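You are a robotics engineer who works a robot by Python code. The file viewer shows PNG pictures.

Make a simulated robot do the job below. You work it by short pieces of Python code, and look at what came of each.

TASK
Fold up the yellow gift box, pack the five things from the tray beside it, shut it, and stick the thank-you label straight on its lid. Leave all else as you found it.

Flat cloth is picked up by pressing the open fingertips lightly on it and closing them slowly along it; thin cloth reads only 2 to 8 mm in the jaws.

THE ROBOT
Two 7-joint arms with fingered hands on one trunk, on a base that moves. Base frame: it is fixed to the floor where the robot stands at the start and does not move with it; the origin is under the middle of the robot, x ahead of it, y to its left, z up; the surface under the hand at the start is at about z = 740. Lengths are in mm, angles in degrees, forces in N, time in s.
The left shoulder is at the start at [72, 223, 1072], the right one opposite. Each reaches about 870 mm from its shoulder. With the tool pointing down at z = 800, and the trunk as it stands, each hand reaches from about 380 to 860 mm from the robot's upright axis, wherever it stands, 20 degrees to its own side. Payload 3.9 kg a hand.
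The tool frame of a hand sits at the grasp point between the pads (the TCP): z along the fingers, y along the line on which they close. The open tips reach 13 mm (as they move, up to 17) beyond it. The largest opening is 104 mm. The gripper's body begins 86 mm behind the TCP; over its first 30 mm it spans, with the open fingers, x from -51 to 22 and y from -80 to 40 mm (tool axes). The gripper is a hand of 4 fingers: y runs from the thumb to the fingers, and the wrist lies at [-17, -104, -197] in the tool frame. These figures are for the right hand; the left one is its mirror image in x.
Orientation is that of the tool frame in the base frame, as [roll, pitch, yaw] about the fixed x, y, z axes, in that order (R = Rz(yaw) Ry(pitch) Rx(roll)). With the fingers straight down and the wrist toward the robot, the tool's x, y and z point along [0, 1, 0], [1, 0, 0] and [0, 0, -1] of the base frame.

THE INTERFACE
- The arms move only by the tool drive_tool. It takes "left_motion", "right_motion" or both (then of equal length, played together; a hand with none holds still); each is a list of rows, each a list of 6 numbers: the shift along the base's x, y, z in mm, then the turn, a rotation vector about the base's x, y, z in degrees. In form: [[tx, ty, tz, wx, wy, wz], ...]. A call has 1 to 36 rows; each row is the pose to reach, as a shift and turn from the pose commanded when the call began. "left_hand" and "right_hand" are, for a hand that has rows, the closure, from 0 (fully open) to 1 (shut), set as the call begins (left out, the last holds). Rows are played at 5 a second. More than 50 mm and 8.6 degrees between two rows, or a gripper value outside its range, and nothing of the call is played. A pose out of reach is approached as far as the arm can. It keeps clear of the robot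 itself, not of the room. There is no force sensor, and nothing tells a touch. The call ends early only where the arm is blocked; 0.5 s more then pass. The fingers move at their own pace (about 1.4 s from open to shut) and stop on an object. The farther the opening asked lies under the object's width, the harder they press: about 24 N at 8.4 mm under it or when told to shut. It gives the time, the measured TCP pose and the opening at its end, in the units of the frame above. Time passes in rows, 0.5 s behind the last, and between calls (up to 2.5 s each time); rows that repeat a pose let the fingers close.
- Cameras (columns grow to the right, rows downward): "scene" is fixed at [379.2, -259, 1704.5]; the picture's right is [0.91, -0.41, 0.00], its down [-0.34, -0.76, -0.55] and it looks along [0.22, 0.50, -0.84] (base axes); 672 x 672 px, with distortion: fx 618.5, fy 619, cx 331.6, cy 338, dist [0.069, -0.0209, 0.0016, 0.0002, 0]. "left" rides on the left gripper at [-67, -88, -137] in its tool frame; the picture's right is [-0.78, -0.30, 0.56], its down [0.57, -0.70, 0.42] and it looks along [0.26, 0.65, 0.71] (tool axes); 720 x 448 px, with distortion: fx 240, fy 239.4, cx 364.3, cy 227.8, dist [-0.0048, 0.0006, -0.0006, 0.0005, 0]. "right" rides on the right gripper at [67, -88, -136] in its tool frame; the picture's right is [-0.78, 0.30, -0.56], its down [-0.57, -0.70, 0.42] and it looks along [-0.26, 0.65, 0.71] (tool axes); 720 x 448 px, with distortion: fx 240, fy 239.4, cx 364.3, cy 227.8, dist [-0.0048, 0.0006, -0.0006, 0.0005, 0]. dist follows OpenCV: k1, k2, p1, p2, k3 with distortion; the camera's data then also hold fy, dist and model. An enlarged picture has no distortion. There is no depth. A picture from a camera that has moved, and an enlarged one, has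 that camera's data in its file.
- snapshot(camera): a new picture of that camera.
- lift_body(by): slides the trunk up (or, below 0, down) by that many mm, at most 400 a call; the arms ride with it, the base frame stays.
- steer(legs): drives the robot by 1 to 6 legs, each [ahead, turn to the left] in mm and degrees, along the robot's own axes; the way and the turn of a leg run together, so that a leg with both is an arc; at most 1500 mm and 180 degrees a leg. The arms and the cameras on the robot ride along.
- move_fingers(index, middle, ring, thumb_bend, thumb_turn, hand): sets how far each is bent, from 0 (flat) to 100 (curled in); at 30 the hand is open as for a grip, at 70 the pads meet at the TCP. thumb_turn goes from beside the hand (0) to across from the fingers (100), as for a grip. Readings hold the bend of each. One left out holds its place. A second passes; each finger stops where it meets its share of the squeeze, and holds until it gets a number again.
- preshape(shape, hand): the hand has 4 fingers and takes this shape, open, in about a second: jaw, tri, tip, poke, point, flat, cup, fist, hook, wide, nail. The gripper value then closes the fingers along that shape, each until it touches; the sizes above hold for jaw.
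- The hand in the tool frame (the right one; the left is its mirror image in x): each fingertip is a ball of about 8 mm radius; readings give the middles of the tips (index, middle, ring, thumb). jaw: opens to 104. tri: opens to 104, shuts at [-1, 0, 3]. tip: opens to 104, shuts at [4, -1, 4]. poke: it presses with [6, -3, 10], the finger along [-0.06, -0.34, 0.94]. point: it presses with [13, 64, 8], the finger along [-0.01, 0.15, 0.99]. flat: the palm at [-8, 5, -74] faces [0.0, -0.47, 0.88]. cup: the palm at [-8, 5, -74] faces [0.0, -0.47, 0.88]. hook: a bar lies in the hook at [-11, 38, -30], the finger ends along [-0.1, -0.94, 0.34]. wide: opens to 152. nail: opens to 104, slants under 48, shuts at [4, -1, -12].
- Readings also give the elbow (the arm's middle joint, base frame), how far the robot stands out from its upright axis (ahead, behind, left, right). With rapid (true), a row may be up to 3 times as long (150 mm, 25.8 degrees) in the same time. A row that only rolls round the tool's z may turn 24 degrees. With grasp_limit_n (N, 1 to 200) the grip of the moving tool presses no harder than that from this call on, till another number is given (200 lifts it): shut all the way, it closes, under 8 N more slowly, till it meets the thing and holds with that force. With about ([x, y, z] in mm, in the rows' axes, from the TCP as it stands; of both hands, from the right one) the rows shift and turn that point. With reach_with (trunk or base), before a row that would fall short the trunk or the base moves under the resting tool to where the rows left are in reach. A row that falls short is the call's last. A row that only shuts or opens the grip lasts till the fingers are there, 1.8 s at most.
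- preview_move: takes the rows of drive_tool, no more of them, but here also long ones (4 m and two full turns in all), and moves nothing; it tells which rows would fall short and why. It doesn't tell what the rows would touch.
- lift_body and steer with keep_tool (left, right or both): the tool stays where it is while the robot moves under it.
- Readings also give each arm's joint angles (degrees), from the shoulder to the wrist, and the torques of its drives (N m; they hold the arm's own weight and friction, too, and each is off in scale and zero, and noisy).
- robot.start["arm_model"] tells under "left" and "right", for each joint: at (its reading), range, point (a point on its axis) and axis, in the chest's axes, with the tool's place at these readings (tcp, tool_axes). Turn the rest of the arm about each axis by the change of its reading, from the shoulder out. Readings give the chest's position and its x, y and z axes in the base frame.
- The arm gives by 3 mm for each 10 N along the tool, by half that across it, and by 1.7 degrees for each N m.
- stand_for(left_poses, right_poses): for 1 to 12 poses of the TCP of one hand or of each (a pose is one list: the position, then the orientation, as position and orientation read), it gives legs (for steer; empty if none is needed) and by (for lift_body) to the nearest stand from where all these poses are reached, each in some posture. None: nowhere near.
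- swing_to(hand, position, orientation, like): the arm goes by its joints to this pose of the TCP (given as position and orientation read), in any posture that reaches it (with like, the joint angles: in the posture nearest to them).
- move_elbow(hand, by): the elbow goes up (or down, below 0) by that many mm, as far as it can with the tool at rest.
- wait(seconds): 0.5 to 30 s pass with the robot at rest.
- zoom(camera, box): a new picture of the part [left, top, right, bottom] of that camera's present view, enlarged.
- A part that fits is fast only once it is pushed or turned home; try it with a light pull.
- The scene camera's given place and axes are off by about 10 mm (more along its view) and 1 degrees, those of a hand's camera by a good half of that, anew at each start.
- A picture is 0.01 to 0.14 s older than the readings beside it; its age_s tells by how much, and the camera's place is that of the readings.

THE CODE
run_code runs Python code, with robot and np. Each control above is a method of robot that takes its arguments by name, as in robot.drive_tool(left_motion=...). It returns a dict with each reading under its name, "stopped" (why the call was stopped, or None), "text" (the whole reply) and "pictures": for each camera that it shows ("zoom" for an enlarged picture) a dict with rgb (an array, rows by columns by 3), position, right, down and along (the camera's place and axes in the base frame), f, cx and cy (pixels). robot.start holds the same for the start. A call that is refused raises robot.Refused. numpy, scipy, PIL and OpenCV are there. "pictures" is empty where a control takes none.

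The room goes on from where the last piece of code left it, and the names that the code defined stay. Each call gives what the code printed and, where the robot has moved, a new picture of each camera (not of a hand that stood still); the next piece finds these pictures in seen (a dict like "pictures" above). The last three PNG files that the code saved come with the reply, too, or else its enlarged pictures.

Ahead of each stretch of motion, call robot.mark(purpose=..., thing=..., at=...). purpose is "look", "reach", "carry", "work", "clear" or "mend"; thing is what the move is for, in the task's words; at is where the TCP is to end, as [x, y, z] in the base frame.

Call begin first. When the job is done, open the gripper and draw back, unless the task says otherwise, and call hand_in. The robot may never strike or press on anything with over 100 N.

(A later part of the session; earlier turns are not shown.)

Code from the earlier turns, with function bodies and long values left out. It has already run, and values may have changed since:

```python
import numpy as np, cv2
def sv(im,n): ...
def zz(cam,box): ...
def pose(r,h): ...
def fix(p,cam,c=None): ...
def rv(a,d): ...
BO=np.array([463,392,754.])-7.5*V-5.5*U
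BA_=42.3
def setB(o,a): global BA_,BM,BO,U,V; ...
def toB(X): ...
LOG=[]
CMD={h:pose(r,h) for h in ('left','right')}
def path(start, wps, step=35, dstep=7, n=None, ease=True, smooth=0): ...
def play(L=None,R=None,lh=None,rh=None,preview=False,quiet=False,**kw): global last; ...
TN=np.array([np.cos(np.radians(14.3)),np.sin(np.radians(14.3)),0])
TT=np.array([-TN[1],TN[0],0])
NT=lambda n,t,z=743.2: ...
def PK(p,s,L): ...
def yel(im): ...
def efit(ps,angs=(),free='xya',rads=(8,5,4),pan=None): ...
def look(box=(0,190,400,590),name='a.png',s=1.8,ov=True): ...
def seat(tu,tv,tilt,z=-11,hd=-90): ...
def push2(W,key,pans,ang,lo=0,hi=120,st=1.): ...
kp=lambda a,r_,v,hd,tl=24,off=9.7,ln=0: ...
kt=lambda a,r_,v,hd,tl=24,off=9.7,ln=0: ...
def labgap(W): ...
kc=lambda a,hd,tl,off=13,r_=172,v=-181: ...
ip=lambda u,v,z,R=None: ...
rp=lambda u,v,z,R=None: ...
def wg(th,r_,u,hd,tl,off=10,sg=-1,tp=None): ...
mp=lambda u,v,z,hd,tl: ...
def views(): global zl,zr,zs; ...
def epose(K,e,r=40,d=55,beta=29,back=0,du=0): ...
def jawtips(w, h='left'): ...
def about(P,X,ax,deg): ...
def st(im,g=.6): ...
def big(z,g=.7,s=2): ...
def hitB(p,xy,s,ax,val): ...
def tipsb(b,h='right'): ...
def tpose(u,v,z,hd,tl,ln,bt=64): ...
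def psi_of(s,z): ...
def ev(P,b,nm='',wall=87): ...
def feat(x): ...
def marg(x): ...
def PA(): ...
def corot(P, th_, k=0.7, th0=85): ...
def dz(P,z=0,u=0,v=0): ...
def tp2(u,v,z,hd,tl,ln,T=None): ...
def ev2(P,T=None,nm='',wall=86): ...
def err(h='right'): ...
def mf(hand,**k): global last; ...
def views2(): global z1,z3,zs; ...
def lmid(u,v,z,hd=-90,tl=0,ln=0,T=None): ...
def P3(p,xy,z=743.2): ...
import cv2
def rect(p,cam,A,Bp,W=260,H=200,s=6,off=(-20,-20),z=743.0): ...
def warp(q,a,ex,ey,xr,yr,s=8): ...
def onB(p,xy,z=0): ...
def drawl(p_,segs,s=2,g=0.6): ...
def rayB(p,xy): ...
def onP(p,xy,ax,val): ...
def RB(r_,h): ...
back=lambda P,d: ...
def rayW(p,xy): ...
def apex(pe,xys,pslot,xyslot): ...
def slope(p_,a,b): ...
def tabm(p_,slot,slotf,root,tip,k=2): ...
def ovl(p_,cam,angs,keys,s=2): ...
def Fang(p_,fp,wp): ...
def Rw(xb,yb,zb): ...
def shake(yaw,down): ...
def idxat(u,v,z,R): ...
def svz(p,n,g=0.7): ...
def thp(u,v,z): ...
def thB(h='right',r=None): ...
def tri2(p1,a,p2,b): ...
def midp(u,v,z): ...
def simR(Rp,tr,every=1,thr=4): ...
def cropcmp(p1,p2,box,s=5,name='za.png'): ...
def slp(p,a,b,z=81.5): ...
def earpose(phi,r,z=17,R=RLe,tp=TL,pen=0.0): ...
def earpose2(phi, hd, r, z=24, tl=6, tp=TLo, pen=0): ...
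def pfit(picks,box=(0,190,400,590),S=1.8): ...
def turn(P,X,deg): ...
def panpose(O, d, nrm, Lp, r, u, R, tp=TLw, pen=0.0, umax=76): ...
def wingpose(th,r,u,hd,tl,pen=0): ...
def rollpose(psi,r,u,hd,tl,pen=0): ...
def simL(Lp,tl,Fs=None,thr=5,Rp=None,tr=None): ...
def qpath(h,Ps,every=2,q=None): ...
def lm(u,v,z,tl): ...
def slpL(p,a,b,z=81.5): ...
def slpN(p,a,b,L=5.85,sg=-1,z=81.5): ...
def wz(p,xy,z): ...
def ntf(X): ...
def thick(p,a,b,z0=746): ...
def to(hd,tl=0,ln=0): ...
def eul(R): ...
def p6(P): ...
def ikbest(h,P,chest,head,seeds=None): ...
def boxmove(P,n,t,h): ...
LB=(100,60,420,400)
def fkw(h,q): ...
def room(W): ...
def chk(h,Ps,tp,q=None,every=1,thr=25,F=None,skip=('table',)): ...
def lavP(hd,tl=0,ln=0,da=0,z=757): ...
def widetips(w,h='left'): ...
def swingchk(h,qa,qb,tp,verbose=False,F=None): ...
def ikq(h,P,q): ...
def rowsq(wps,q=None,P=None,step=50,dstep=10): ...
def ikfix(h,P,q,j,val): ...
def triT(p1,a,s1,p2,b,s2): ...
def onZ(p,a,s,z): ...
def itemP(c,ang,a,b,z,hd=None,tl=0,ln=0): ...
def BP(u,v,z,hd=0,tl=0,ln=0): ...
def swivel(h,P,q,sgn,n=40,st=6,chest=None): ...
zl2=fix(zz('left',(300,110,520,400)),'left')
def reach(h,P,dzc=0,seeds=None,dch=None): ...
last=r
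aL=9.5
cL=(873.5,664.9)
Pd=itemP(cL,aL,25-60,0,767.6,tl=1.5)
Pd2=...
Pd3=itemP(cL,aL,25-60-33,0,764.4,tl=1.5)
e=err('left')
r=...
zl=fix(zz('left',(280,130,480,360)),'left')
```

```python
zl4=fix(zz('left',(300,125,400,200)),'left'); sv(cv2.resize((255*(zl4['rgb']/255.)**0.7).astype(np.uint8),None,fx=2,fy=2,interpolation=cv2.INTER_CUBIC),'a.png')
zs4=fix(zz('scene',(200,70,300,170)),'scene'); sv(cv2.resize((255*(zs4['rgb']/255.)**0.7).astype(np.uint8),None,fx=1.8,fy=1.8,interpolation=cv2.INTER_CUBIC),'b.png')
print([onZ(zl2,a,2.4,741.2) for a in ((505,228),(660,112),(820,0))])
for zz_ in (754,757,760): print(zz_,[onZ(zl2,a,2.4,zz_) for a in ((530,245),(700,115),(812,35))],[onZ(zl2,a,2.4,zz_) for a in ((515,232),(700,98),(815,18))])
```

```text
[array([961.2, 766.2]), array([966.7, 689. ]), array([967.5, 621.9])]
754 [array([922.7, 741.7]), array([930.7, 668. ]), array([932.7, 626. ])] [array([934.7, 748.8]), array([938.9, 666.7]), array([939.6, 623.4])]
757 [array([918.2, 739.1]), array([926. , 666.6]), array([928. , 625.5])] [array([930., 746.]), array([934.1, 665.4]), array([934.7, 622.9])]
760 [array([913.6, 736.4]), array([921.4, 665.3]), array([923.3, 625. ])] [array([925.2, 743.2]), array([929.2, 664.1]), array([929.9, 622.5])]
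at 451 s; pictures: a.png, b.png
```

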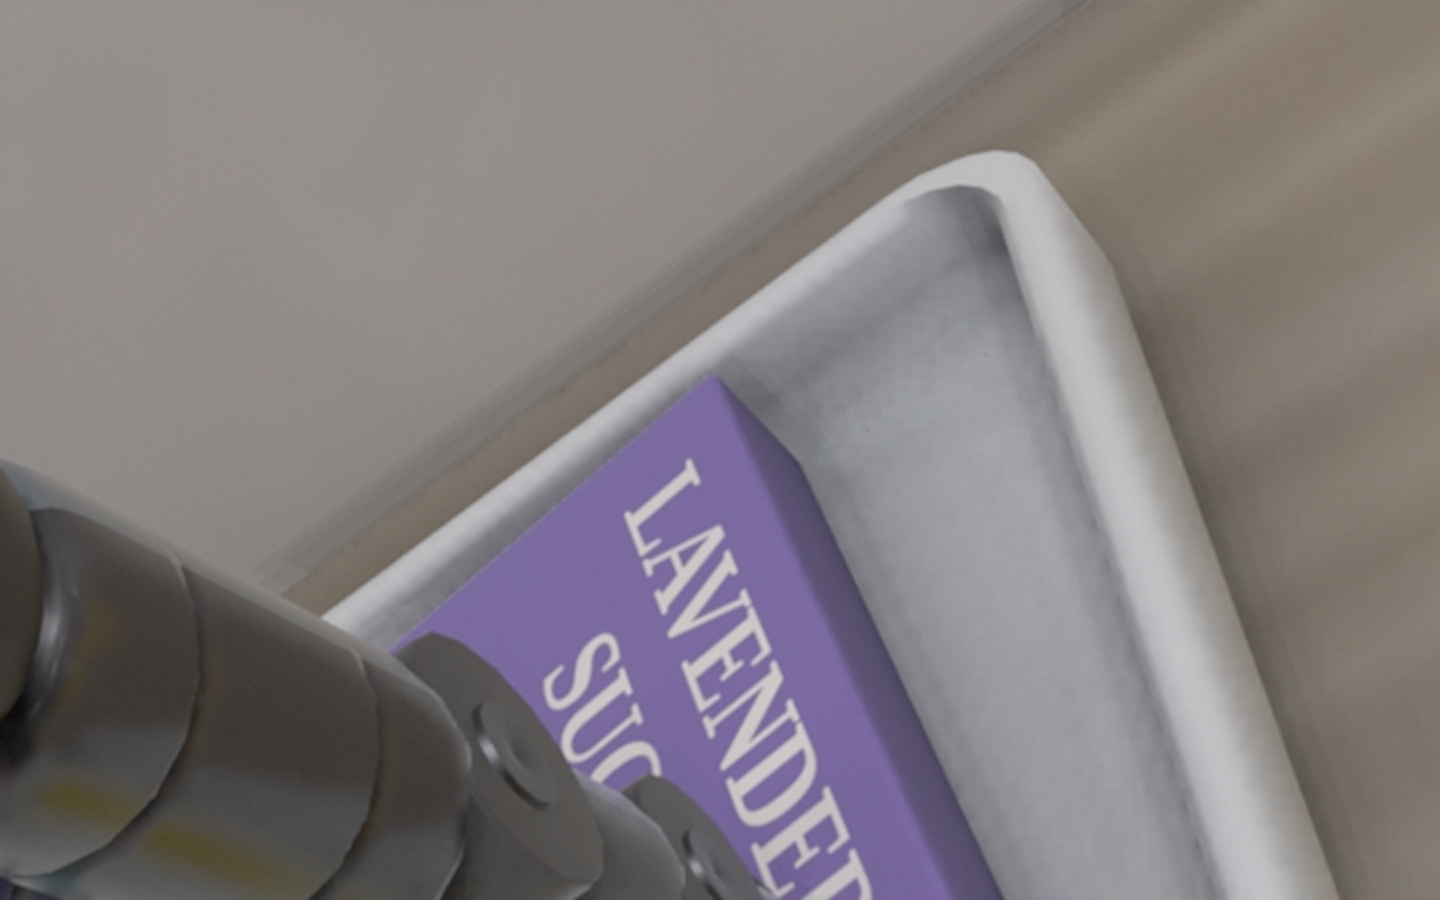

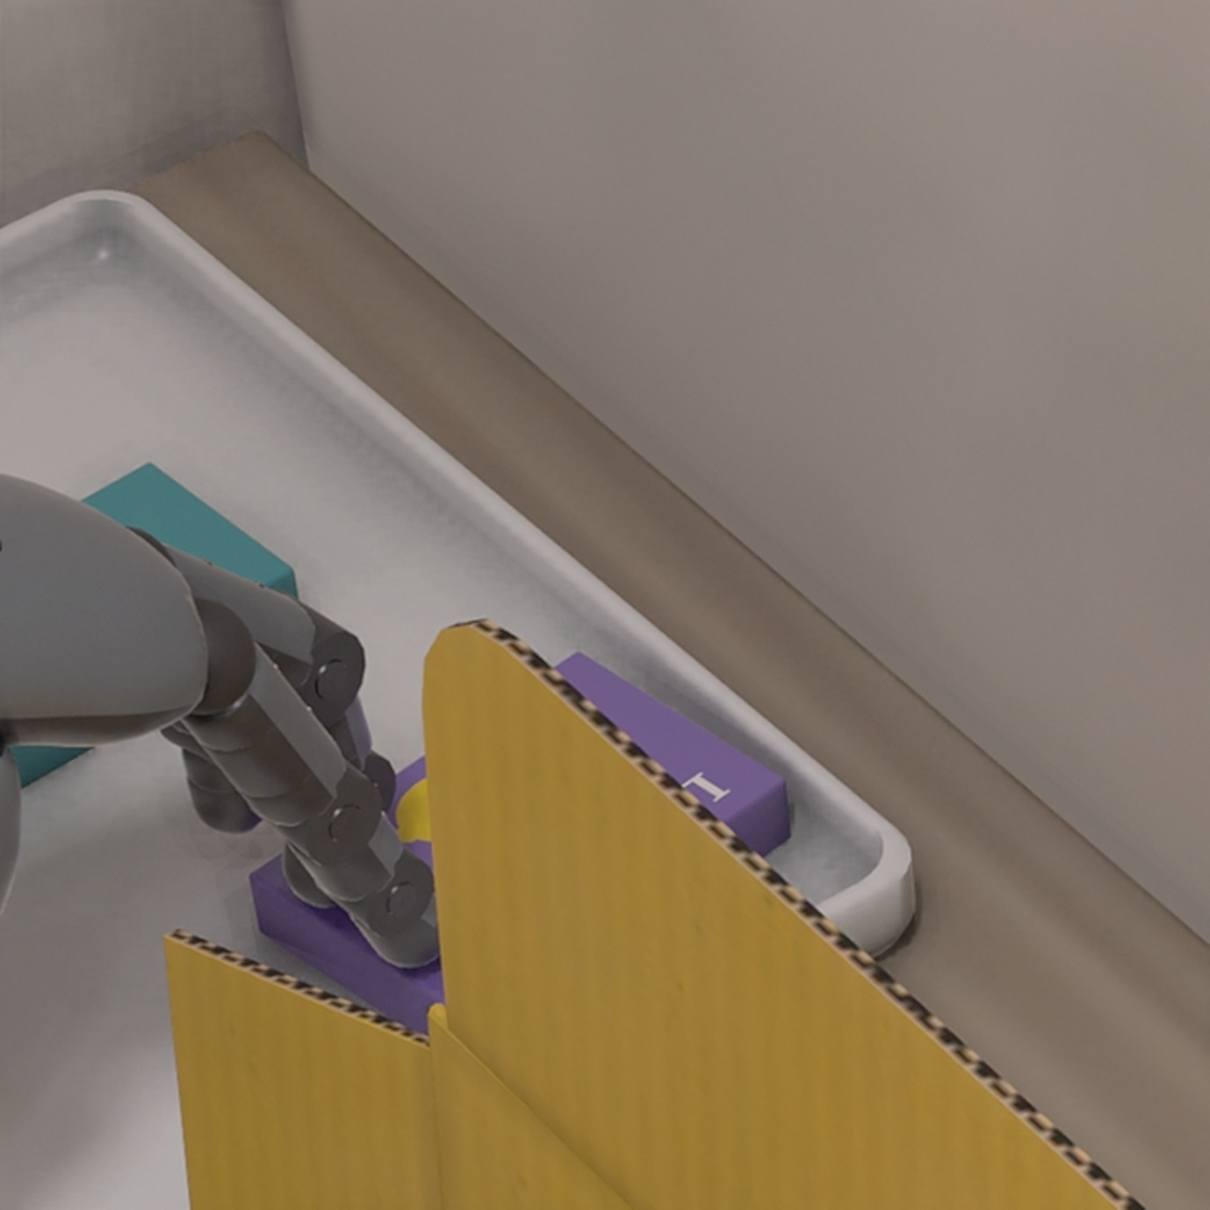

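```python
print('rim corner',triT(zl4,(1002,172),2,zs4,(897,862),1.8),'lavFR',triT(zl4,(714,375),2,zs4,(783,779),1.8),'lavFRb',triT(zl4,(803,465),2,zs4,(790,838),1.8))
print('edge',[onZ(zs4,a,1.8,741.2) for a in ((258,131),(600,410),(1200,935))],[onZ(zl4,a,2,741.2) for a in ((300,585),(700,290),(1080,8))])
for z_ in (756,759,762):
    print(z_,'rim out scene',[onZ(zs4,a,1.8,z_) for a in ((300,335),(600,583),(850,792))],'hand',[onZ(zl4,a,2,z_) for a in ((330,613),(600,410),(880,200))])
    print('   rim in scene',[onZ(zs4,a,1.8,z_) for a in ((300,365),(600,612),(850,815))],'lav',onZ(zs4,(578,652),1.8,z_),onZ(zs4,(783,779),1.8,z_),onZ(zl4,(714,375),2,z_))
print('floor edge',[onZ(zs4,a,1.8,747) for a in ((200,345),(400,510),(540,620))],[onZ(zl4,a,2,747) for a in ((800,390),(940,270))])
```

```text
rim corner (array([925. , 616.2, 758.9]), np.float64(3.6)) lavFR (array([921.5, 647.2, 760.8]), np.float64(2.5)) lavFRb (array([921.3, 646.9, 747.5]), np.float64(2.5))
edge [array([968.9, 902.8]), array([971.7, 783.8]), array([970.3, 584.6])] [array([967., 717.]), array([967.1, 657.7]), array([967.6, 608.5])]
756 rim out scene [array([928.8, 822.7]), array([931.5, 722.8]), array([933.2, 643.2])] hand [array([933.2, 698.3]), array([934.3, 662.2]), array([935.2, 628.1])]
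   rim in scene [array([923.5, 814.8]), array([926.5, 715.7]), array([929.4, 637.9])] lav [916.5 708.6] [925.6 654.1] [927.4 648.8]
759 rim out scene [array([926.8, 818.9]), array([929.5, 719.4]), array([931.2, 640. ])] hand [array([928.1, 695.5]), array([929.2, 660.1]), array([930.1, 626.7])]
   rim in scene [array([921.6, 811.1]), array([924.6, 712.3]), array([927.4, 634.7])] lav [914.6 705.2] [923.6 650.9] [922.4 647. ]
762 rim out scene [array([924.8, 815.2]), array([927.5, 715.9]), array([929.2, 636.8])] hand [array([923.1, 692.6]), array([924.1, 658. ]), array([925. , 625.4])]
   rim in scene [array([919.6, 807.3]), array([922.6, 708.9]), array([925.5, 631.5])] lav [912.7 701.8] [921.7 647.7] [917.5 645.2]
floor edge [array([917.4, 843.8]), array([919.6, 775.9]), array([922. , 731.2])] [array([931. , 644.9]), array([934. , 627.7])]
at 451 s; pictures: none, as the robot has not moved
```

```python
def room(W):
    X,r_,N=W; n=X@TN; t=X@TT
    i=np.argmax(t+r_); j=np.argmax(n+r_); k=np.argmin(X[:,2]-r_)
    return f'wallL {915-(t+r_)[i]:.0f}({N[i]}) wallB {967-(n+r_)[j]:.0f}({N[j]}) low {(X[:,2]-r_)[k]-741:.0f}({N[k]})'
print([onZ(zl4,a,2,759) for a in ((1003,215),(1110,560),(1215,890))])
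print([onZ(zl,a,2.4,759) for a in ((838,70),(905,290),(990,530),(1100,900))],[onZ(zl,a,2.4,759) for a in ((724,125),(820,352),(605,519))])
for hd,ln in ((85,0),(85,5),(85,-5),(78,0),(95,8)):
    Pg=(NT(881,672,761),to(hd,0,ln)); Pa=(Pg[0]+np.array([0,0,30.]),Pg[1])
    Ps=path(CMD['left'],[dz(CMD['left'],25),Pa,Pg],step=30,dstep=7.5,smooth=0.6)
    print(hd,ln); chk('left',Ps,jawtips(76),every=6,thr=60)
```

```text
[array([916.2, 615.7]), array([868.5, 614.8]), array([832.2, 613.9])]
[array([912.2, 615.4]), array([841.2, 614.3]), array([787. , 611.7]), array([732.7, 611.5])] [array([921. , 646.3]), array([838.6, 633.6]), array([828.7, 687.9])]
85 0
0 [-9, 44, 1, 90, 30, -46, 24] e0 wallL 214(palm) wallB 133(midM) low 21(thT) []
6 [9, 34, 1, 76, 1, -65, 61] e0 wallL 186(ringM) wallB 92(idxM) low 35(midT) [('dL/j6', 26.8), ('dL/fore', 28.5)]
12 [41, 30, -6, 26, -7, -69, 94] e0 wallL 180(midP) wallB 5(cam) low 16(midT) [('dL/fore', 7.6), ('dL/elbow', 55.3)]
13 [44, 29, -8, 19, -6, -65, 95] e0 wallL 180(midP) wallB 5(cam) low 5(midT) [('dL/fore', 4.5), ('dL/elbow', 52.5)]
85 5
0 [-9, 44, 1, 90, 30, -46, 24] e0 wallL 214(palm) wallB 133(midM) low 21(thT) []
6 [10, 34, 0, 74, 1, -68, 60] e0 wallL 186(ringM) wallB 91(idxM) low 34(idxT) [('dL/fore', 26.7), ('dL/j6', 27.7)]
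12 [52, 37, -71, 19, 52, -67, 100] e1 wallL 180(midP) wallB -7(cam) low 16(idxT) [('dL/fore', 33.6)]
13 [58, 38, -108, 21, 86, -61, 104] e3 wallL 180(midP) wallB -7(cam) low 5(idxT) [('dL/fore', 35.3)]
85 -5
0 [-9, 44, 1, 90, 30, -46, 24] e0 wallL 214(palm) wallB 133(midM) low 21(thT) []
6 [7, 33, 3, 77, 1, -63, 61] e0 wallL 186(ringM) wallB 92(idxT) low 35(midT) [('dL/j6', 26.9), ('dL/fore', 31.1)]
12 [34, 29, -1, 37, -11, -70, 96] e0 wallL 180(midP) wallB 18(cam) low 15(midT) [('dL/fore', 3.2)]
13 [35, 29, -2, 33, -11, -67, 97] e0 wallL 180(midP) wallB 18(cam) low 4(midT) [('dL/fore', 0.2)]
78 0
0 [-9, 44, 1, 90, 30, -46, 24] e0 wallL 214(palm) wallB 133(midM) low 21(thT) []
6 [10, 34, 1, 74, 1, -65, 60] e0 wallL 184(ringM) wallB 86(idxM) low 35(midT) [('dL/fore', 30.2), ('dL/j6', 30.7)]
12 [37, 30, -6, 31, -7, -66, 89] e0 wallL 178(ringM) wallB 18(cam) low 5(midT) [('dL/fore', 4.3)]
95 8
0 [-9, 44, 1, 91, 30, -46, 24] e0 wallL 214(palm) wallB 133(midM) low 21(thT) []
6 [11, 34, -1, 74, 1, -70, 61] e0 wallL 187(ringM) wallB 96(idxM) low 33(idxT) [('dL/fore', 23.9), ('dL/j6', 25.5)]
12 [60, 39, -106, 21, 87, -70, 106] e10 wallL 182(midP) wallB -26(cam) low 31(idxT) [('dL/fore', 59.1)]
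14 [59, 38, -109, 21, 89, -67, 109] e24 wallL 182(midP) wallB -31(cam) low 4(idxT) [('dL/fore', 41.3)]
at 451 s; pictures: none, as the robot has not moved
```

```python
qn=np.array(last['left_joint angles'])
sw=swivel('left',CMD['left'],qn,1,n=8,st=8)
for k in (1,3,5):
    q_,e=sw[k]; print('elbow',np.round(q_).astype(int).tolist(),np.round(ntf(e)),round(e[2]))
    for hd,ln in ((80,-3),(85,-4)):
        Pg=(NT(880,670,761),to(hd,0,ln)); Pa=(Pg[0]+np.array([0,0,30.]),Pg[1])
        Ps=path(CMD['left'],[dz(CMD['left'],25),Pa,Pg],step=30,dstep=7.5,smooth=0.6)
        print(hd,ln); chk('left',Ps,jawtips(76),every=9,thr=60,q=q_)
```

```text
elbow [-9, 52, -7, 89, 31, -40, 33] [325. 635.] 1045
80 -3
0 [-10, 53, -6, 91, 32, -41, 33] e0 wallL 214(palm) wallB 133(midM) low 21(thT) []
9 [23, 36, -8, 57, 0, -72, 86] e0 wallL 180(ringM) wallB 51(cam) low 34(midT) [('dL/fore', 21.4)]
12 [33, 33, -12, 38, -1, -68, 95] e0 wallL 181(ringM) wallB 23(cam) low 4(midT) [('dL/fore', 10.3)]
85 -4
0 [-10, 53, -6, 91, 32, -41, 33] e0 wallL 214(palm) wallB 133(midM) low 21(thT) []
9 [20, 36, -7, 62, 0, -72, 85] e0 wallL 182(ringM) wallB 65(cam) low 34(midT) [('dL/fore', 20.5), ('dL/j6', 48.9)]
13 [35, 32, -11, 34, -2, -69, 99] e0 wallL 182(midP) wallB 17(cam) low 4(midT) [('dL/fore', 5.0)]
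elbow [-9, 60, -15, 89, 31, -35, 43] [334. 655.] 1076
80 -3
0 [-10, 61, -14, 91, 32, -36, 43] e0 wallL 207(elbow) wallB 133(midM) low 21(thT) []
9 [23, 41, -16, 59, 8, -72, 90] e0 wallL 180(ringM) wallB 51(cam) low 34(midT) [('dL/fore', 27.3), ('dL/j6', 57.2)]
12 [33, 36, -20, 40, 7, -68, 98] e0 wallL 181(ringM) wallB 23(cam) low 4(midT) [('dL/fore', 16.0)]
85 -4
0 [-10, 61, -14, 91, 32, -36, 43] e0 wallL 207(elbow) wallB 133(midM) low 21(thT) []
9 [19, 41, -15, 64, 7, -72, 90] e0 wallL 182(ringM) wallB 65(cam) low 34(midT) [('dL/fore', 26.1), ('dL/j6', 45.1)]
13 [35, 35, -20, 36, 6, -69, 102] e0 wallL 182(midP) wallB 17(cam) low 4(midT) [('dL/fore', 11.7)]
elbow [-7, 67, -24, 89, 30, -30, 53] [346. 669.] 1104
80 -3
0 [-8, 69, -23, 91, 31, -31, 53] e0 wallL 194(elbow) wallB 133(midM) low 21(thT) []
9 [23, 46, -24, 60, 14, -72, 95] e0 wallL 180(ringM) wallB 51(cam) low 34(midT) [('dL/fore', 33.4), ('dL/j6', 53.8)]
12 [33, 39, -28, 41, 14, -68, 101] e0 wallL 181(ringM) wallB 23(cam) low 4(midT) [('dL/fore', 20.8)]
85 -4
0 [-8, 69, -23, 91, 31, -31, 53] e0 wallL 194(elbow) wallB 133(midM) low 21(thT) []
9 [20, 47, -23, 65, 14, -71, 95] e0 wallL 182(ringM) wallB 65(cam) low 34(midT) [('dL/fore', 30.1), ('dL/j6', 42.0)]
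13 [35, 38, -28, 38, 13, -70, 105] e0 wallL 182(midP) wallB 17(cam) low 4(midT) [('dL/fore', 17.3)]
at 451 s; pictures: none, as the robot has not moved
```

```python
cL=(874.5,666.8)
Pg=itemP(cL,aL,4,0,763,hd=82,tl=1,ln=-2); Pa=(Pg[0]+np.array([0,0,42.]),Pg[1])
Pu=dz(CMD['left'],40,u=10)
qu,_=ikq('left',Pu,qn)
for v in (-20,-30,-40):
    ql,e=ikfix('left',Pa,[33,39,-28,45,14,-68,101],2,v)
    print(v,np.round(ql).astype(int).tolist(),e,swingchk('left',qu,ql,jawtips(80)))
    chk('left',path(Pa,[Pg],step=15),jawtips(76),q=ql,every=9,thr=60)
```

```text
-20 [31, 40, -20, 50, 8, -78, 98] 1.8291189798215178e-13 (28, -9, 183, 748, 36)
0 [31, 39, -20, 49, 8, -77, 98] e0 wallL 184(ringM) wallB 18(cam) low 44(midT) [('dL/fore', 25.4)]
4 [34, 36, -24, 39, 8, -70, 100] e0 wallL 184(ringM) wallB 18(cam) low 7(midT) [('dL/fore', 12.4)]
-30 [32, 45, -30, 52, 18, -78, 102] 2.335303575826822e-12 (30, -9, 183, 739, 49)
0 [32, 44, -30, 51, 17, -77, 103] e0 wallL 184(ringM) wallB 18(cam) low 44(midT) [('dL/fore', 33.2)]
4 [35, 40, -34, 41, 17, -70, 104] e0 wallL 184(ringM) wallB 18(cam) low 7(midT) [('dL/fore', 17.9)]
-40 [34, 50, -40, 54, 26, -77, 107] 5.894639054456445e-13 (24, -9, 183, 732, 64)
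0 [34, 49, -40, 53, 26, -76, 107] e0 wallL 184(ringM) wallB 18(cam) low 44(midT) [('dL/fore', 40.1)]
4 [36, 44, -44, 43, 25, -70, 107] e0 wallL 184(ringM) wallB 18(cam) low 7(midT) [('dL/fore', 23.4)]
at 451 s; pictures: none, as the robot has not moved
```

```python
Pg=itemP(cL,aL,3,0,763,hd=80,tl=1,ln=-2); Pa=(Pg[0]+np.array([0,0,32.]),Pg[1])
robot.mark(purpose='reach',thing='lavender sugar in the tray',at=[round(float(x),1) for x in Pg[0]])
Ps=path(CMD['left'],[dz(CMD['left'],22),Pa],step=30,dstep=7.5,smooth=0.6)
chk('left',Ps,jawtips(80),every=3,thr=60)
r=play(L=Ps,lh=0.49); print(r['left_fingertips'])
chk('left',path(Pa,[Pg],step=15),jawtips(76),every=9,thr=60)
zl=fix(zz('left',(270,140,490,400)),'left'); sv(cv2.resize((255*(zl['rgb']/255.)**0.8).astype(np.uint8),None,fx=2.4,fy=2.4,interpolation=cv2.INTER_CUBIC),'a.png')
```

```text
0 [-9, 44, 1, 90, 30, -46, 24] e0 wallL 214(palm) wallB 132(midM) low 21(thT) []
3 [-2, 38, 2, 86, 14, -55, 42] e0 wallL 199(ringM) wallB 111(idxT) low 34(thT) [('dL/j6', 45.7), ('dL/fore', 51.7), ('dL/cam', 59.0)]
6 [9, 33, 2, 75, -1, -65, 62] e0 wallL 186(ringM) wallB 87(idxT) low 36(midT) [('dL/j6', 25.0), ('dL/fore', 25.3)]
9 [24, 30, 0, 57, -9, -73, 81] e0 wallL 182(ringM) wallB 52(cam) low 39(midT) [('dL/fore', 11.1)]
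11 [31, 30, -1, 46, -10, -74, 89] e0 wallL 182(ringM) wallB 23(cam) low 40(midT) [('dL/fore', 8.4)]
t=453.7 stopped=None base=[129.0, 244.1, 3.2] chest=[128.1, 245.1, 1228.0]
 left B[264.57 372.11  51.4 ] w=78.2 bend=[40.0, 40.0, 40.0, 40.0, 99.0] q=[32, 29, 1, 45, -12, -75, 88] elbow=[360.8, 601.1, 1032.8]
 right B[ -10.49 -426.8   256.4 ] w=0.0 bend=[71.0, 71.0, 71.0, 74.0, 100.0] q=[-17, 67, 5, 140, 62, -47, 6] elbow=[193.2, -241.4, 1118.8]
   left err [ 0.11 -0.18 -0.4 ] [0.07 0.39 0.3 ] tips [[283.1, 415.1, 48.3], [262.2, 420.6, 48.5], [238.6, 424.7, 51.9], [257.1, 326.0, 48.2]]
   right err [-0.39  0.1   1.6 ] [0. 0. 0.] tips [[-9.0, -419.4, 252.5], [-2.5, -434.4, 253.9], [4.8, -452.9, 257.4], [-10.9, -429.2, 255.5]]
[[-10.9, 45.4, 4.2], [10.6, 47.3, 3.4], [34.4, 47.5, -0.6], [-0.3, -46.8, 2.4]]
0 [32, 28, 1, 44, -12, -73, 88] e0 wallL 184(ringM) wallB 23(cam) low 34(midT) [('dL/fore', 4.5)]
3 [34, 28, -1, 37, -12, -68, 91] e0 wallL 184(ringM) wallB 23(cam) low 7(midT) [('dL/fore', -2.8)]
at 454 s; pictures: scene, left, a.png
```

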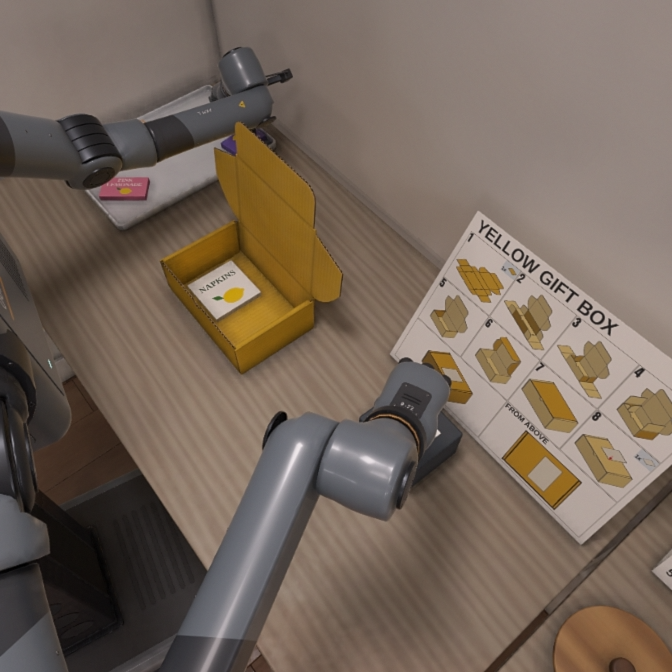

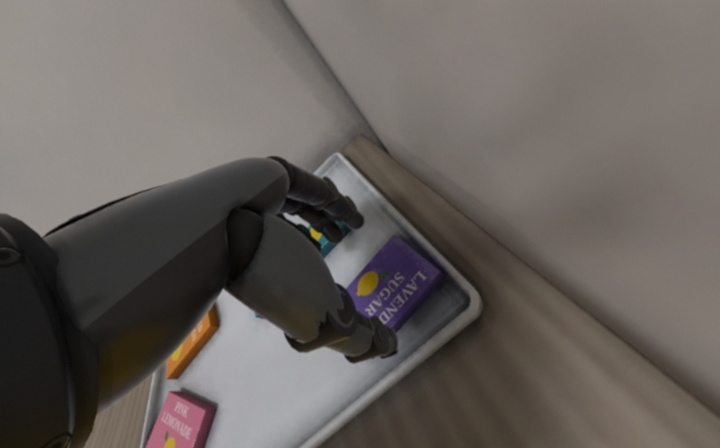

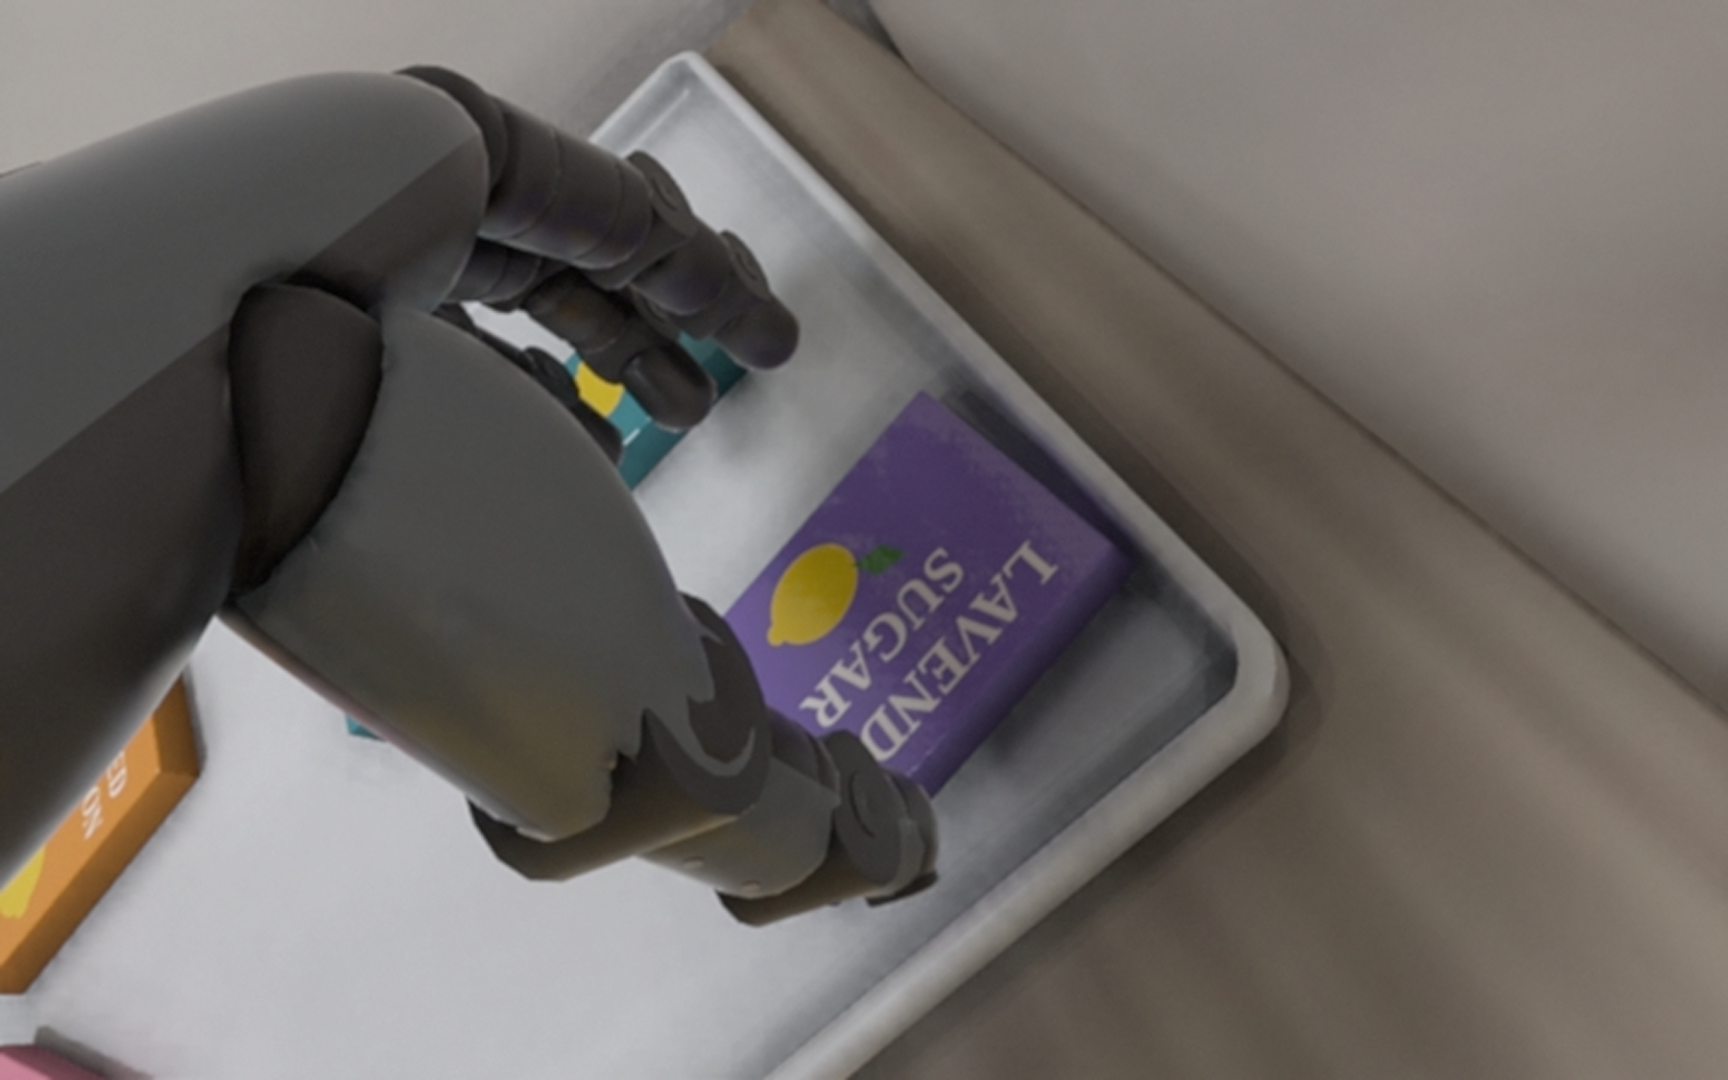

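```python
print('FL',onZ(zl,(923,391),2.4,759),'FR',onZ(zl,(1113,548),2.4,759),'right side',onZ(zl,(915,772),2.4,759),'left side',onZ(zl,(728,608),2.4,759))
print('rim in',[onZ(zl,a,2.4,759) for a in ((1228,690),(1000,890),(770,1075))],'far',[onZ(zl,a,2.4,759) for a in ((1220,625),(1000,400),(800,200))])
print([np.round(ntf(BO+BM@x),1) for x in thB('left')])
qn=np.array(last['left_joint angles'])
for q_,e in swivel('left',CMD['left'],qn,1,n=10,st=8)[1::2]:
    print(np.round(ntf(e)),round(e[2]),end=' '); chk('left',[Pa,Pg],jawtips(76),every=9,thr=60,q=q_)
```

```text
FL [911.5 699.8] FR [920.2 645.4] right side [868.  636.7] left side [848.7 690.6]
rim in [array([919.2, 615.7]), array([870.8, 613.2]), array([819.7, 612.4])] far [array([925., 624.]), array([922.5, 684.9]), array([917.9, 776.3])]
[array([896.1, 710.1]), array([875.2, 715.6]), array([851.6, 719.7]), array([870.1, 621. ])]
[495. 515.] 1038 0 [30, 34, -9, 48, -2, -76, 92] e0 wallL 184(ringM) wallB 23(cam) low 39(midT) [('dL/fore', 15.2)]
1 [33, 32, -11, 39, -2, -70, 95] e0 wallL 184(ringM) wallB 23(cam) low 7(midT) [('dL/fore', 6.3)]
[494. 535.] 1048 0 [30, 39, -19, 50, 7, -76, 97] e0 wallL 184(ringM) wallB 23(cam) low 39(midT) [('dL/fore', 23.1)]
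1 [32, 37, -22, 41, 7, -70, 99] e0 wallL 184(ringM) wallB 23(cam) low 7(midT) [('dL/fore', 13.0)]
[494. 552.] 1063 0 [31, 44, -30, 52, 17, -76, 102] e0 wallL 184(ringM) wallB 23(cam) low 39(midT) [('dL/fore', 31.7)]
1 [33, 41, -33, 44, 16, -70, 103] e0 wallL 184(ringM) wallB 23(cam) low 7(midT) [('dL/fore', 19.4)]
[498. 567.] 1080 0 [33, 50, -41, 54, 26, -75, 106] e0 wallL 184(ringM) wallB 23(cam) low 39(midT) [('dL/fore', 37.9)]
1 [35, 46, -43, 46, 25, -69, 107] e0 wallL 184(ringM) wallB 23(cam) low 7(midT) [('dL/fore', 25.9)]
[503. 577.] 1100 0 [36, 54, -52, 56, 34, -73, 111] e0 wallL 184(ringM) wallB 23(cam) low 39(midT) [('dL/fore', 43.3)]
1 [37, 50, -54, 48, 33, -68, 111] e0 wallL 184(ringM) wallB 23(cam) low 7(midT) [('dL/fore', 31.4)]
at 454 s; pictures: none, as the robot has not moved
```

```python
r=robot.move_elbow(hand='left',by=40); last=r; LOG.append(r); print(r['left_joint angles'])
Pg=(Pg[0]+TT*4.5+np.array([0,0,-2.5]),Pg[1]); print(Pg[0][2])
Ps=path(CMD['left'],[(Pg[0]+np.array([0,0,20.]),Pg[1]),Pg],step=10,n=5)
chk('left',Ps,jawtips(76),every=9,thr=60)
r=play(L=Ps)
e=err('left')
if e[0][2]<2.5:
    r=play(L=[Pg],lh=0.72,grasp_limit_n=8); print(r['left_fingertips'])
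zl=fix(zz('left',(270,140,490,400)),'left'); sv(cv2.resize((255*(zl['rgb']/255.)**0.7).astype(np.uint8),None,fx=2.4,fy=2.4,interpolation=cv2.INTER_CUBIC),'a.png')
```

```text
[31.5, 45.6, -32.1, 52.6, 18.9, -76.2, 102.3]
760.5
0 [32, 45, -32, 52, 19, -75, 102] e0 wallL 182(ringM) wallB 23(cam) low 35(midT) [('dL/fore', 32.2)]
4 [34, 42, -35, 43, 19, -69, 103] e0 wallL 179(ringM) wallB 23(cam) low 5(midT) [('dL/fore', 23.1)]
t=456.4 stopped=None base=[129.0, 244.1, 3.2] chest=[127.5, 244.5, 1225.5]
 left B[264.47 376.58  16.9 ] w=78.2 bend=[40.0, 40.0, 40.0, 40.0, 99.0] q=[34, 42, -35, 42, 18, -69, 102] elbow=[358.7, 644.1, 1059.9]
 right B[ -10.49 -426.8   256.5 ] w=0.0 bend=[71.0, 71.0, 71.0, 74.0, 100.0] q=[-17, 68, 6, 140, 63, -47, 6] elbow=[195.3, -242.9, 1119.6]
   left err [ 0.01 -0.22 -0.4 ] [0.05 0.3  0.2 ] tips [[283.0, 419.5, 13.8], [262.2, 425.0, 14.0], [238.6, 429.2, 17.3], [256.9, 330.4, 13.7]]
   right err [-0.39  0.1   1.7 ] [0. 0. 0.] tips [[-9.0, -419.4, 252.6], [-2.5, -434.4, 254.0], [4.8, -452.9, 257.5], [-10.9, -429.2, 255.6]]
t=457.9 stopped=None base=[129.0, 244.1, 3.2] chest=[127.5, 244.5, 1225.5]
 left B[264.3  376.72  16.8 ] w=53.4 bend=[49.0, 53.0, 55.0, 48.0, 100.0] q=[34, 42, -35, 42, 18, -69, 102] elbow=[358.7, 644.1, 1059.9]
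 right B[ -10.46 -426.71  256.5 ] w=0.0 bend=[71.0, 71.0, 71.0, 74.0, 100.0] q=[-17, 68, 6, 140, 63, -47, 6] elbow=[195.3, -242.9, 1119.6]
   left err [-0.16 -0.07 -0.5 ] [0.05 0.3  0.2 ] tips [[279.9, 409.4, 14.0], [258.5, 408.7, 11.7], [237.8, 408.8, 16.2], [258.3, 339.3, 13.7]]
   right err [-0.36  0.2   1.7 ] [-0.09 -0.04  0.  ] tips [[-9.0, -419.3, 252.6], [-2.5, -434.3, 254.0], [4.8, -452.8, 257.6], [-10.9, -429.1, 255.6]]
[[-9.7, 34.8, 3.7], [11.3, 30.4, 5.3], [31.6, 27.1, 0.1], [-0.4, -37.9, 2.5]]
at 458 s; pictures: scene, left, a.png
```

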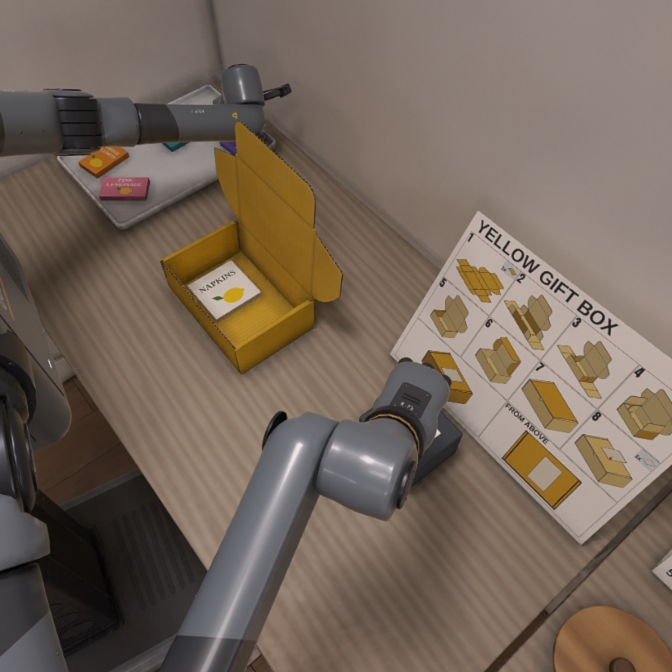

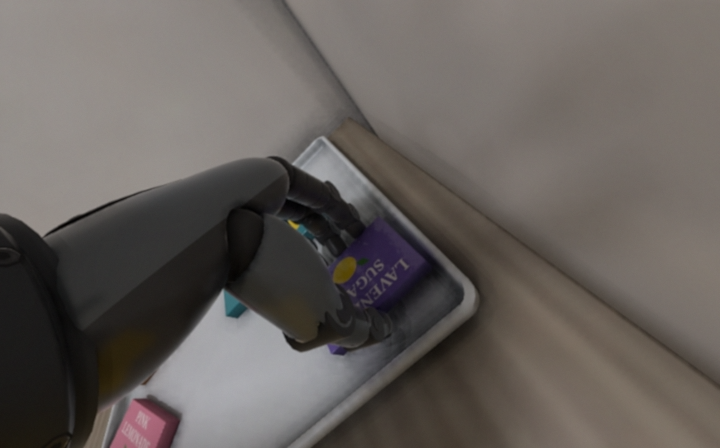

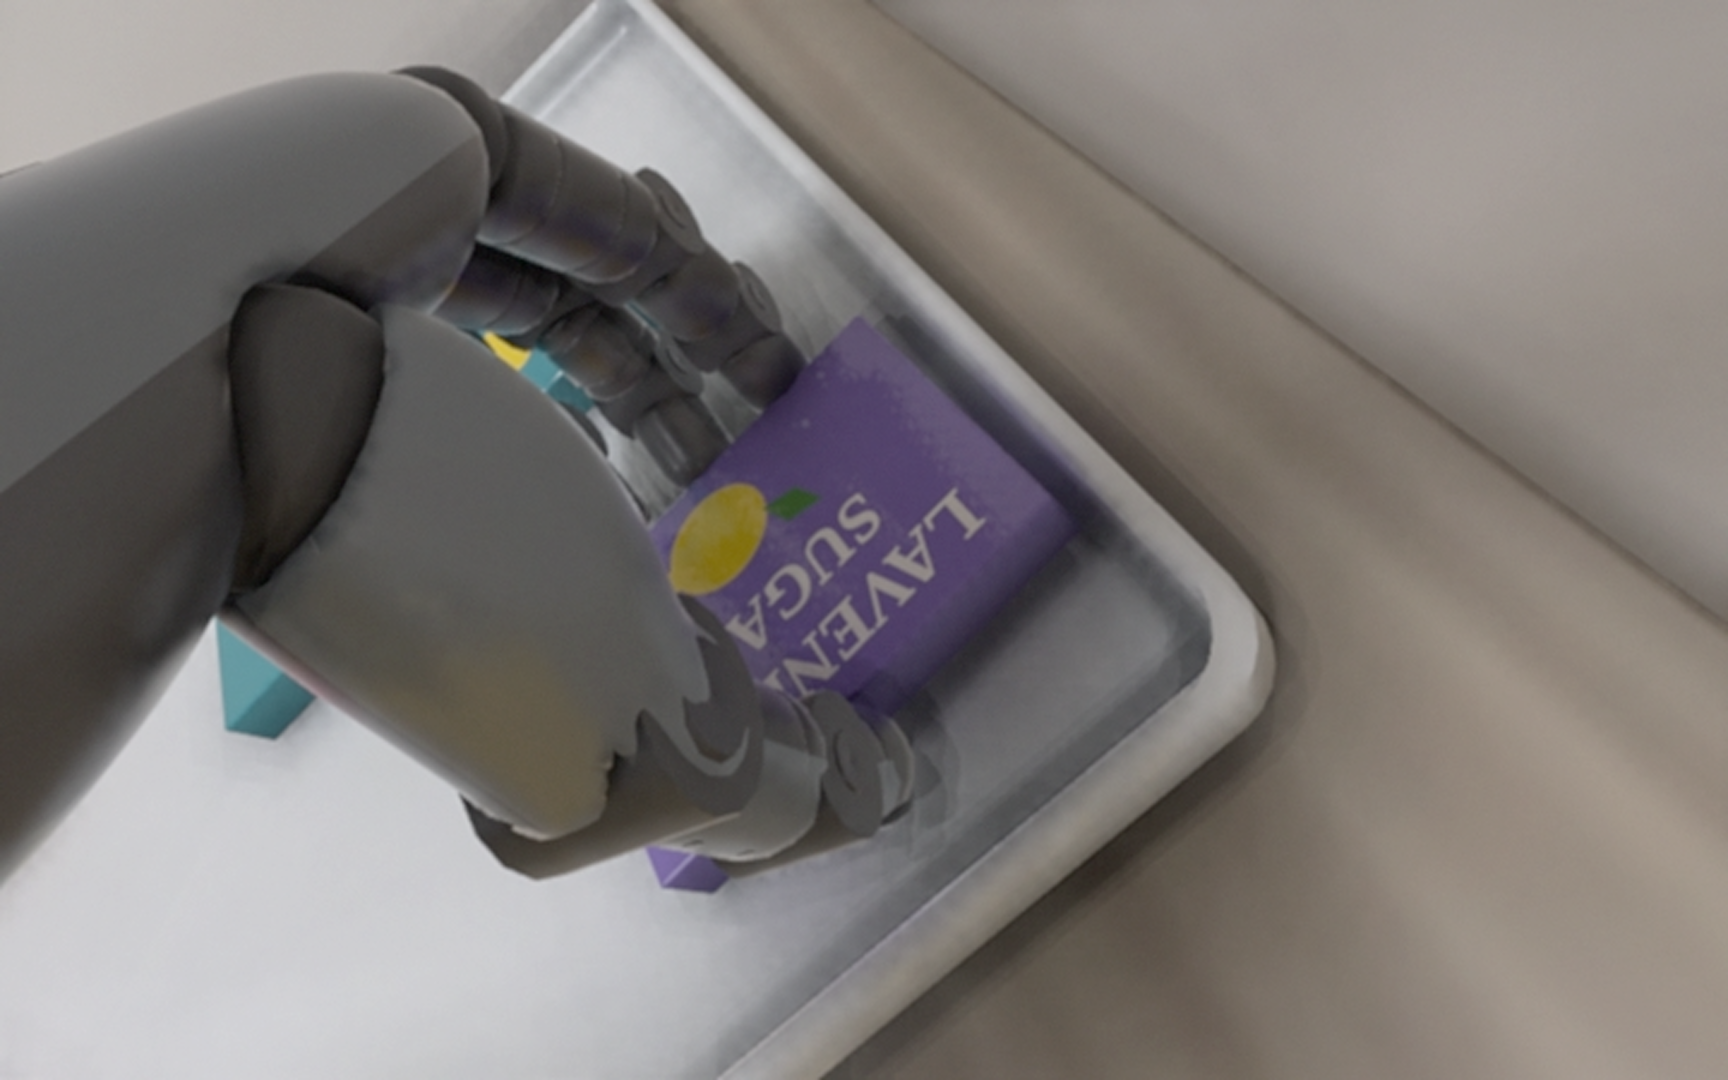

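```python
C4=[onZ(zl,a,2.4,759) for a in ((862,316),(1058,503),(662,888))]; print(C4)
cc=(C4[0]+C4[2])/2; d=C4[1]-C4[2]; angL=np.degrees(np.arctan2(d[1],d[0])); print(cc,angL)
def held(c,ang,zbot):
    P=pose(last,'left'); return (P[1].T@(NT(c[0],c[1],zbot)-P[0]), P[1].T@rv([0,0,1],14.3+ang))
def placeP(H,u,v,z,ang):
    R=rv([0,0,1],BA_+ang)@H[1].T; return (BO+BM@np.array([u,v,z],float)-R@H[0],R)
H=held(cc,1.0,746.5)
Pl=placeP(H,0,-54,0.5,-90); print(toB(Pl[0]))
Ph=(Pl[0]+np.array([0,0,100.]),Pl[1])
tp=np.array(last['left_fingertips'])
Ps=path(Pg,[dz(Pg,30,u=-4),(NT(770,665,830),to(52,1,-1)),(NT(635,560,862),to(14,1,-1)),(BP(0,130,122)[0],to(0,1,-2)),Ph],step=42,dstep=8,smooth=0.9)
Ps+=path(Ph,[Pl],step=26)
print(len(Ps)); chk('left',Ps,tp,every=1,thr=25); play(L=Ps,preview=True)
```

```text
[array([914.8, 700.5]), array([919.9, 644.9]), array([835. , 638.2])]
[874.9  669.35] 4.51222350160486
[  2.33 -56.44  14.  ]
25
0 [32, 44, -33, 49, 18, -73, 103] e0 wallL 184(midP) wallB 25(cam) low 22(midT) []
1 [25, 49, -30, 61, 18, -76, 101] e0 wallL 184(ringP) wallB 48(cam) low 39(midT) []
2 [16, 55, -26, 76, 19, -75, 98] e0 wallL 183(ringP) wallB 88(cam) low 52(midT) []
3 [7, 60, -23, 87, 21, -73, 95] e0 wallL 183(ringP) wallB 124(idxP) low 63(midT) []
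4 [-3, 65, -19, 97, 22, -69, 92] e0 wallL 188(ringP) wallB 147(idxP) low 73(midT) []
5 [-12, 69, -15, 105, 21, -65, 90] e0 wallL 191(elbow) wallB 171(idxP) low 81(midT) []
6 [-21, 72, -11, 113, 20, -61, 88] e0 wallL 181(elbow) wallB 196(idxP) low 88(midT) []
7 [-30, 73, -6, 120, 18, -56, 86] e0 wallL 175(elbow) wallB 221(idxP) low 94(midT) []
8 [-39, 74, -1, 125, 16, -52, 82] e0 wallL 173(elbow) wallB 247(idxP) low 101(midT) []
9 [-46, 74, 2, 130, 14, -48, 78] e0 wallL 172(elbow) wallB 269(idxP) low 106(midT) []
10 [-46, 74, 0, 134, 11, -48, 78] e0 wallL 172(elbow) wallB 282(midP) low 109(midT) []
11 [-42, 75, -6, 137, 8, -50, 78] e0 wallL 172(elbow) wallB 288(midP) low 110(midT) []
12 [-36, 74, -13, 140, 6, -53, 77] e0 wallL 174(elbow) wallB 293(midP) low 111(midT) []
13 [-27, 72, -22, 141, 3, -58, 75] e0 wallL 180(elbow) wallB 295(midP) low 110(midT) [('pL/midT', 23.2), ('sL/midT', 24.2)]
14 [-18, 66, -31, 141, 1, -64, 73] e0 wallL 195(elbow) wallB 295(midP) low 109(midT) []
15 [-10, 60, -39, 140, -1, -69, 71] e0 wallL 215(elbow) wallB 294(midP) low 107(midT) []
16 [-4, 54, -46, 138, -3, -74, 69] e0 wallL 240(elbow) wallB 293(midP) low 105(midT) []
17 [1, 49, -50, 135, -4, -77, 68] e0 wallL 262(elbow) wallB 293(midP) low 104(midT) []
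18 [3, 46, -52, 134, -4, -78, 68] e0 wallL 274(elbow) wallB 292(ringP) low 103(midT) []
19 [3, 46, -52, 133, -5, -77, 68] e0 wallL 274(elbow) wallB 292(ringP) low 94(midT) []
20 [2, 46, -53, 130, -7, -74, 69] e0 wallL 275(elbow) wallB 292(ringP) low 76(midT) []
21 [2, 45, -55, 126, -9, -71, 70] e0 wallL 277(elbow) wallB 292(ringP) low 53(midT) []
22 [1, 44, -56, 122, -11, -68, 71] e0 wallL 280(elbow) wallB 292(ringP) low 31(midT) [('K/midP', 23.3), ('K/midM', 23.3), ('K/ringP', 23.3), ('K/ringM', 23.3)]
23 [1, 43, -56, 119, -12, -65, 72] e0 wallL 283(elbow) wallB 292(ringP) low 12(midT) [('base/midT', 10.3), ('base/thT', 12.1), ('base/idxT', 12.6), ('base/ringT', 14.8)]
24 [1, 43, -57, 118, -13, -64, 73] e0 wallL 285(elbow) wallB 292(ringP) low 3(midT) [('base/midT', 1.2), ('base/thT', 3.1), ('base/idxT', 3.5), ('base/ringT', 5.7)]
every row is in reach
left fingertips at the last pose, as now bent (base frame): [[573.0, 376.0, 755.0], [567.0, 397.0, 754.0], [562.0, 418.0, 757.0], [499.0, 381.0, 754.0]]
at 458 s; pictures: scene
```

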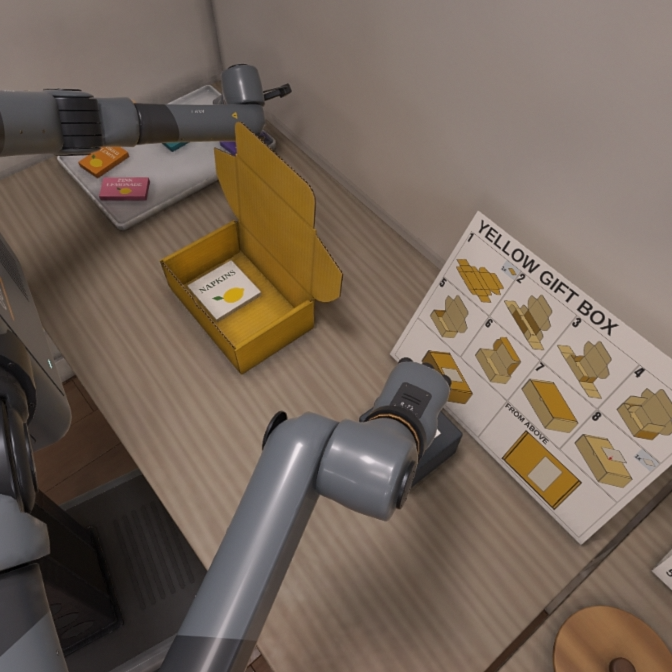

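```python
H=held(cc,4.5,746.5); Pl=placeP(H,0,-54,1.8,-90); Ph=(Pl[0]+np.array([0,0,100.]),Pl[1])
robot.mark(purpose='carry',thing='lavender sugar into the gift box',at=[round(float(x),1) for x in Pl[0]])
Ps=[dz(Pg,6)]+path(dz(Pg,6),[dz(Pg,30,u=-4),(NT(770,665,830),to(52,1,-1)),(NT(638,560,862),to(14,1,-1)),(BP(4,130,122)[0],to(-3,1,-2)),Ph],step=42,dstep=8,smooth=0.9)
Ps+=path(Ph,[Pl],step=26)
r=play(L=Ps); print(r['left_fingertips'])
z=look(box=LB,ov=False)
```

```text
t=463.7 stopped=None base=[129.0, 244.1, 3.2] chest=[127.5, 244.4, 1225.7]
 left B[  2.98 -57.38  17.2 ] w=51.8 bend=[49.0, 53.0, 55.0, 50.0, 100.0] q=[4, 46, -60, 119, -11, -62, 73] elbow=[208.9, 664.1, 1009.4]
 right B[ -10.49 -426.8   256.4 ] w=0.0 bend=[71.0, 71.0, 71.0, 74.0, 100.0] q=[-17, 68, 6, 140, 63, -47, 6] elbow=[195.3, -242.9, 1119.6]
   left err [ 0.8  -0.81  1.9 ] [ 0.1  -0.02 -0.  ] tips [[34.3, -75.5, 14.4], [35.4, -53.9, 14.0], [37.0, -33.5, 16.7], [-32.8, -47.9, 13.8]]
   right err [-0.39  0.1   1.6 ] [0. 0. 0.] tips [[-9.0, -419.4, 252.5], [-2.5, -434.4, 253.9], [4.8, -452.9, 257.4], [-10.9, -429.2, 255.5]]
[[-9.7, 34.8, 3.7], [11.5, 30.5, 3.4], [31.6, 27.1, 0.1], [0.4, -37.1, 2.7]]
at 464 s; pictures: scene, left, a.png
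```

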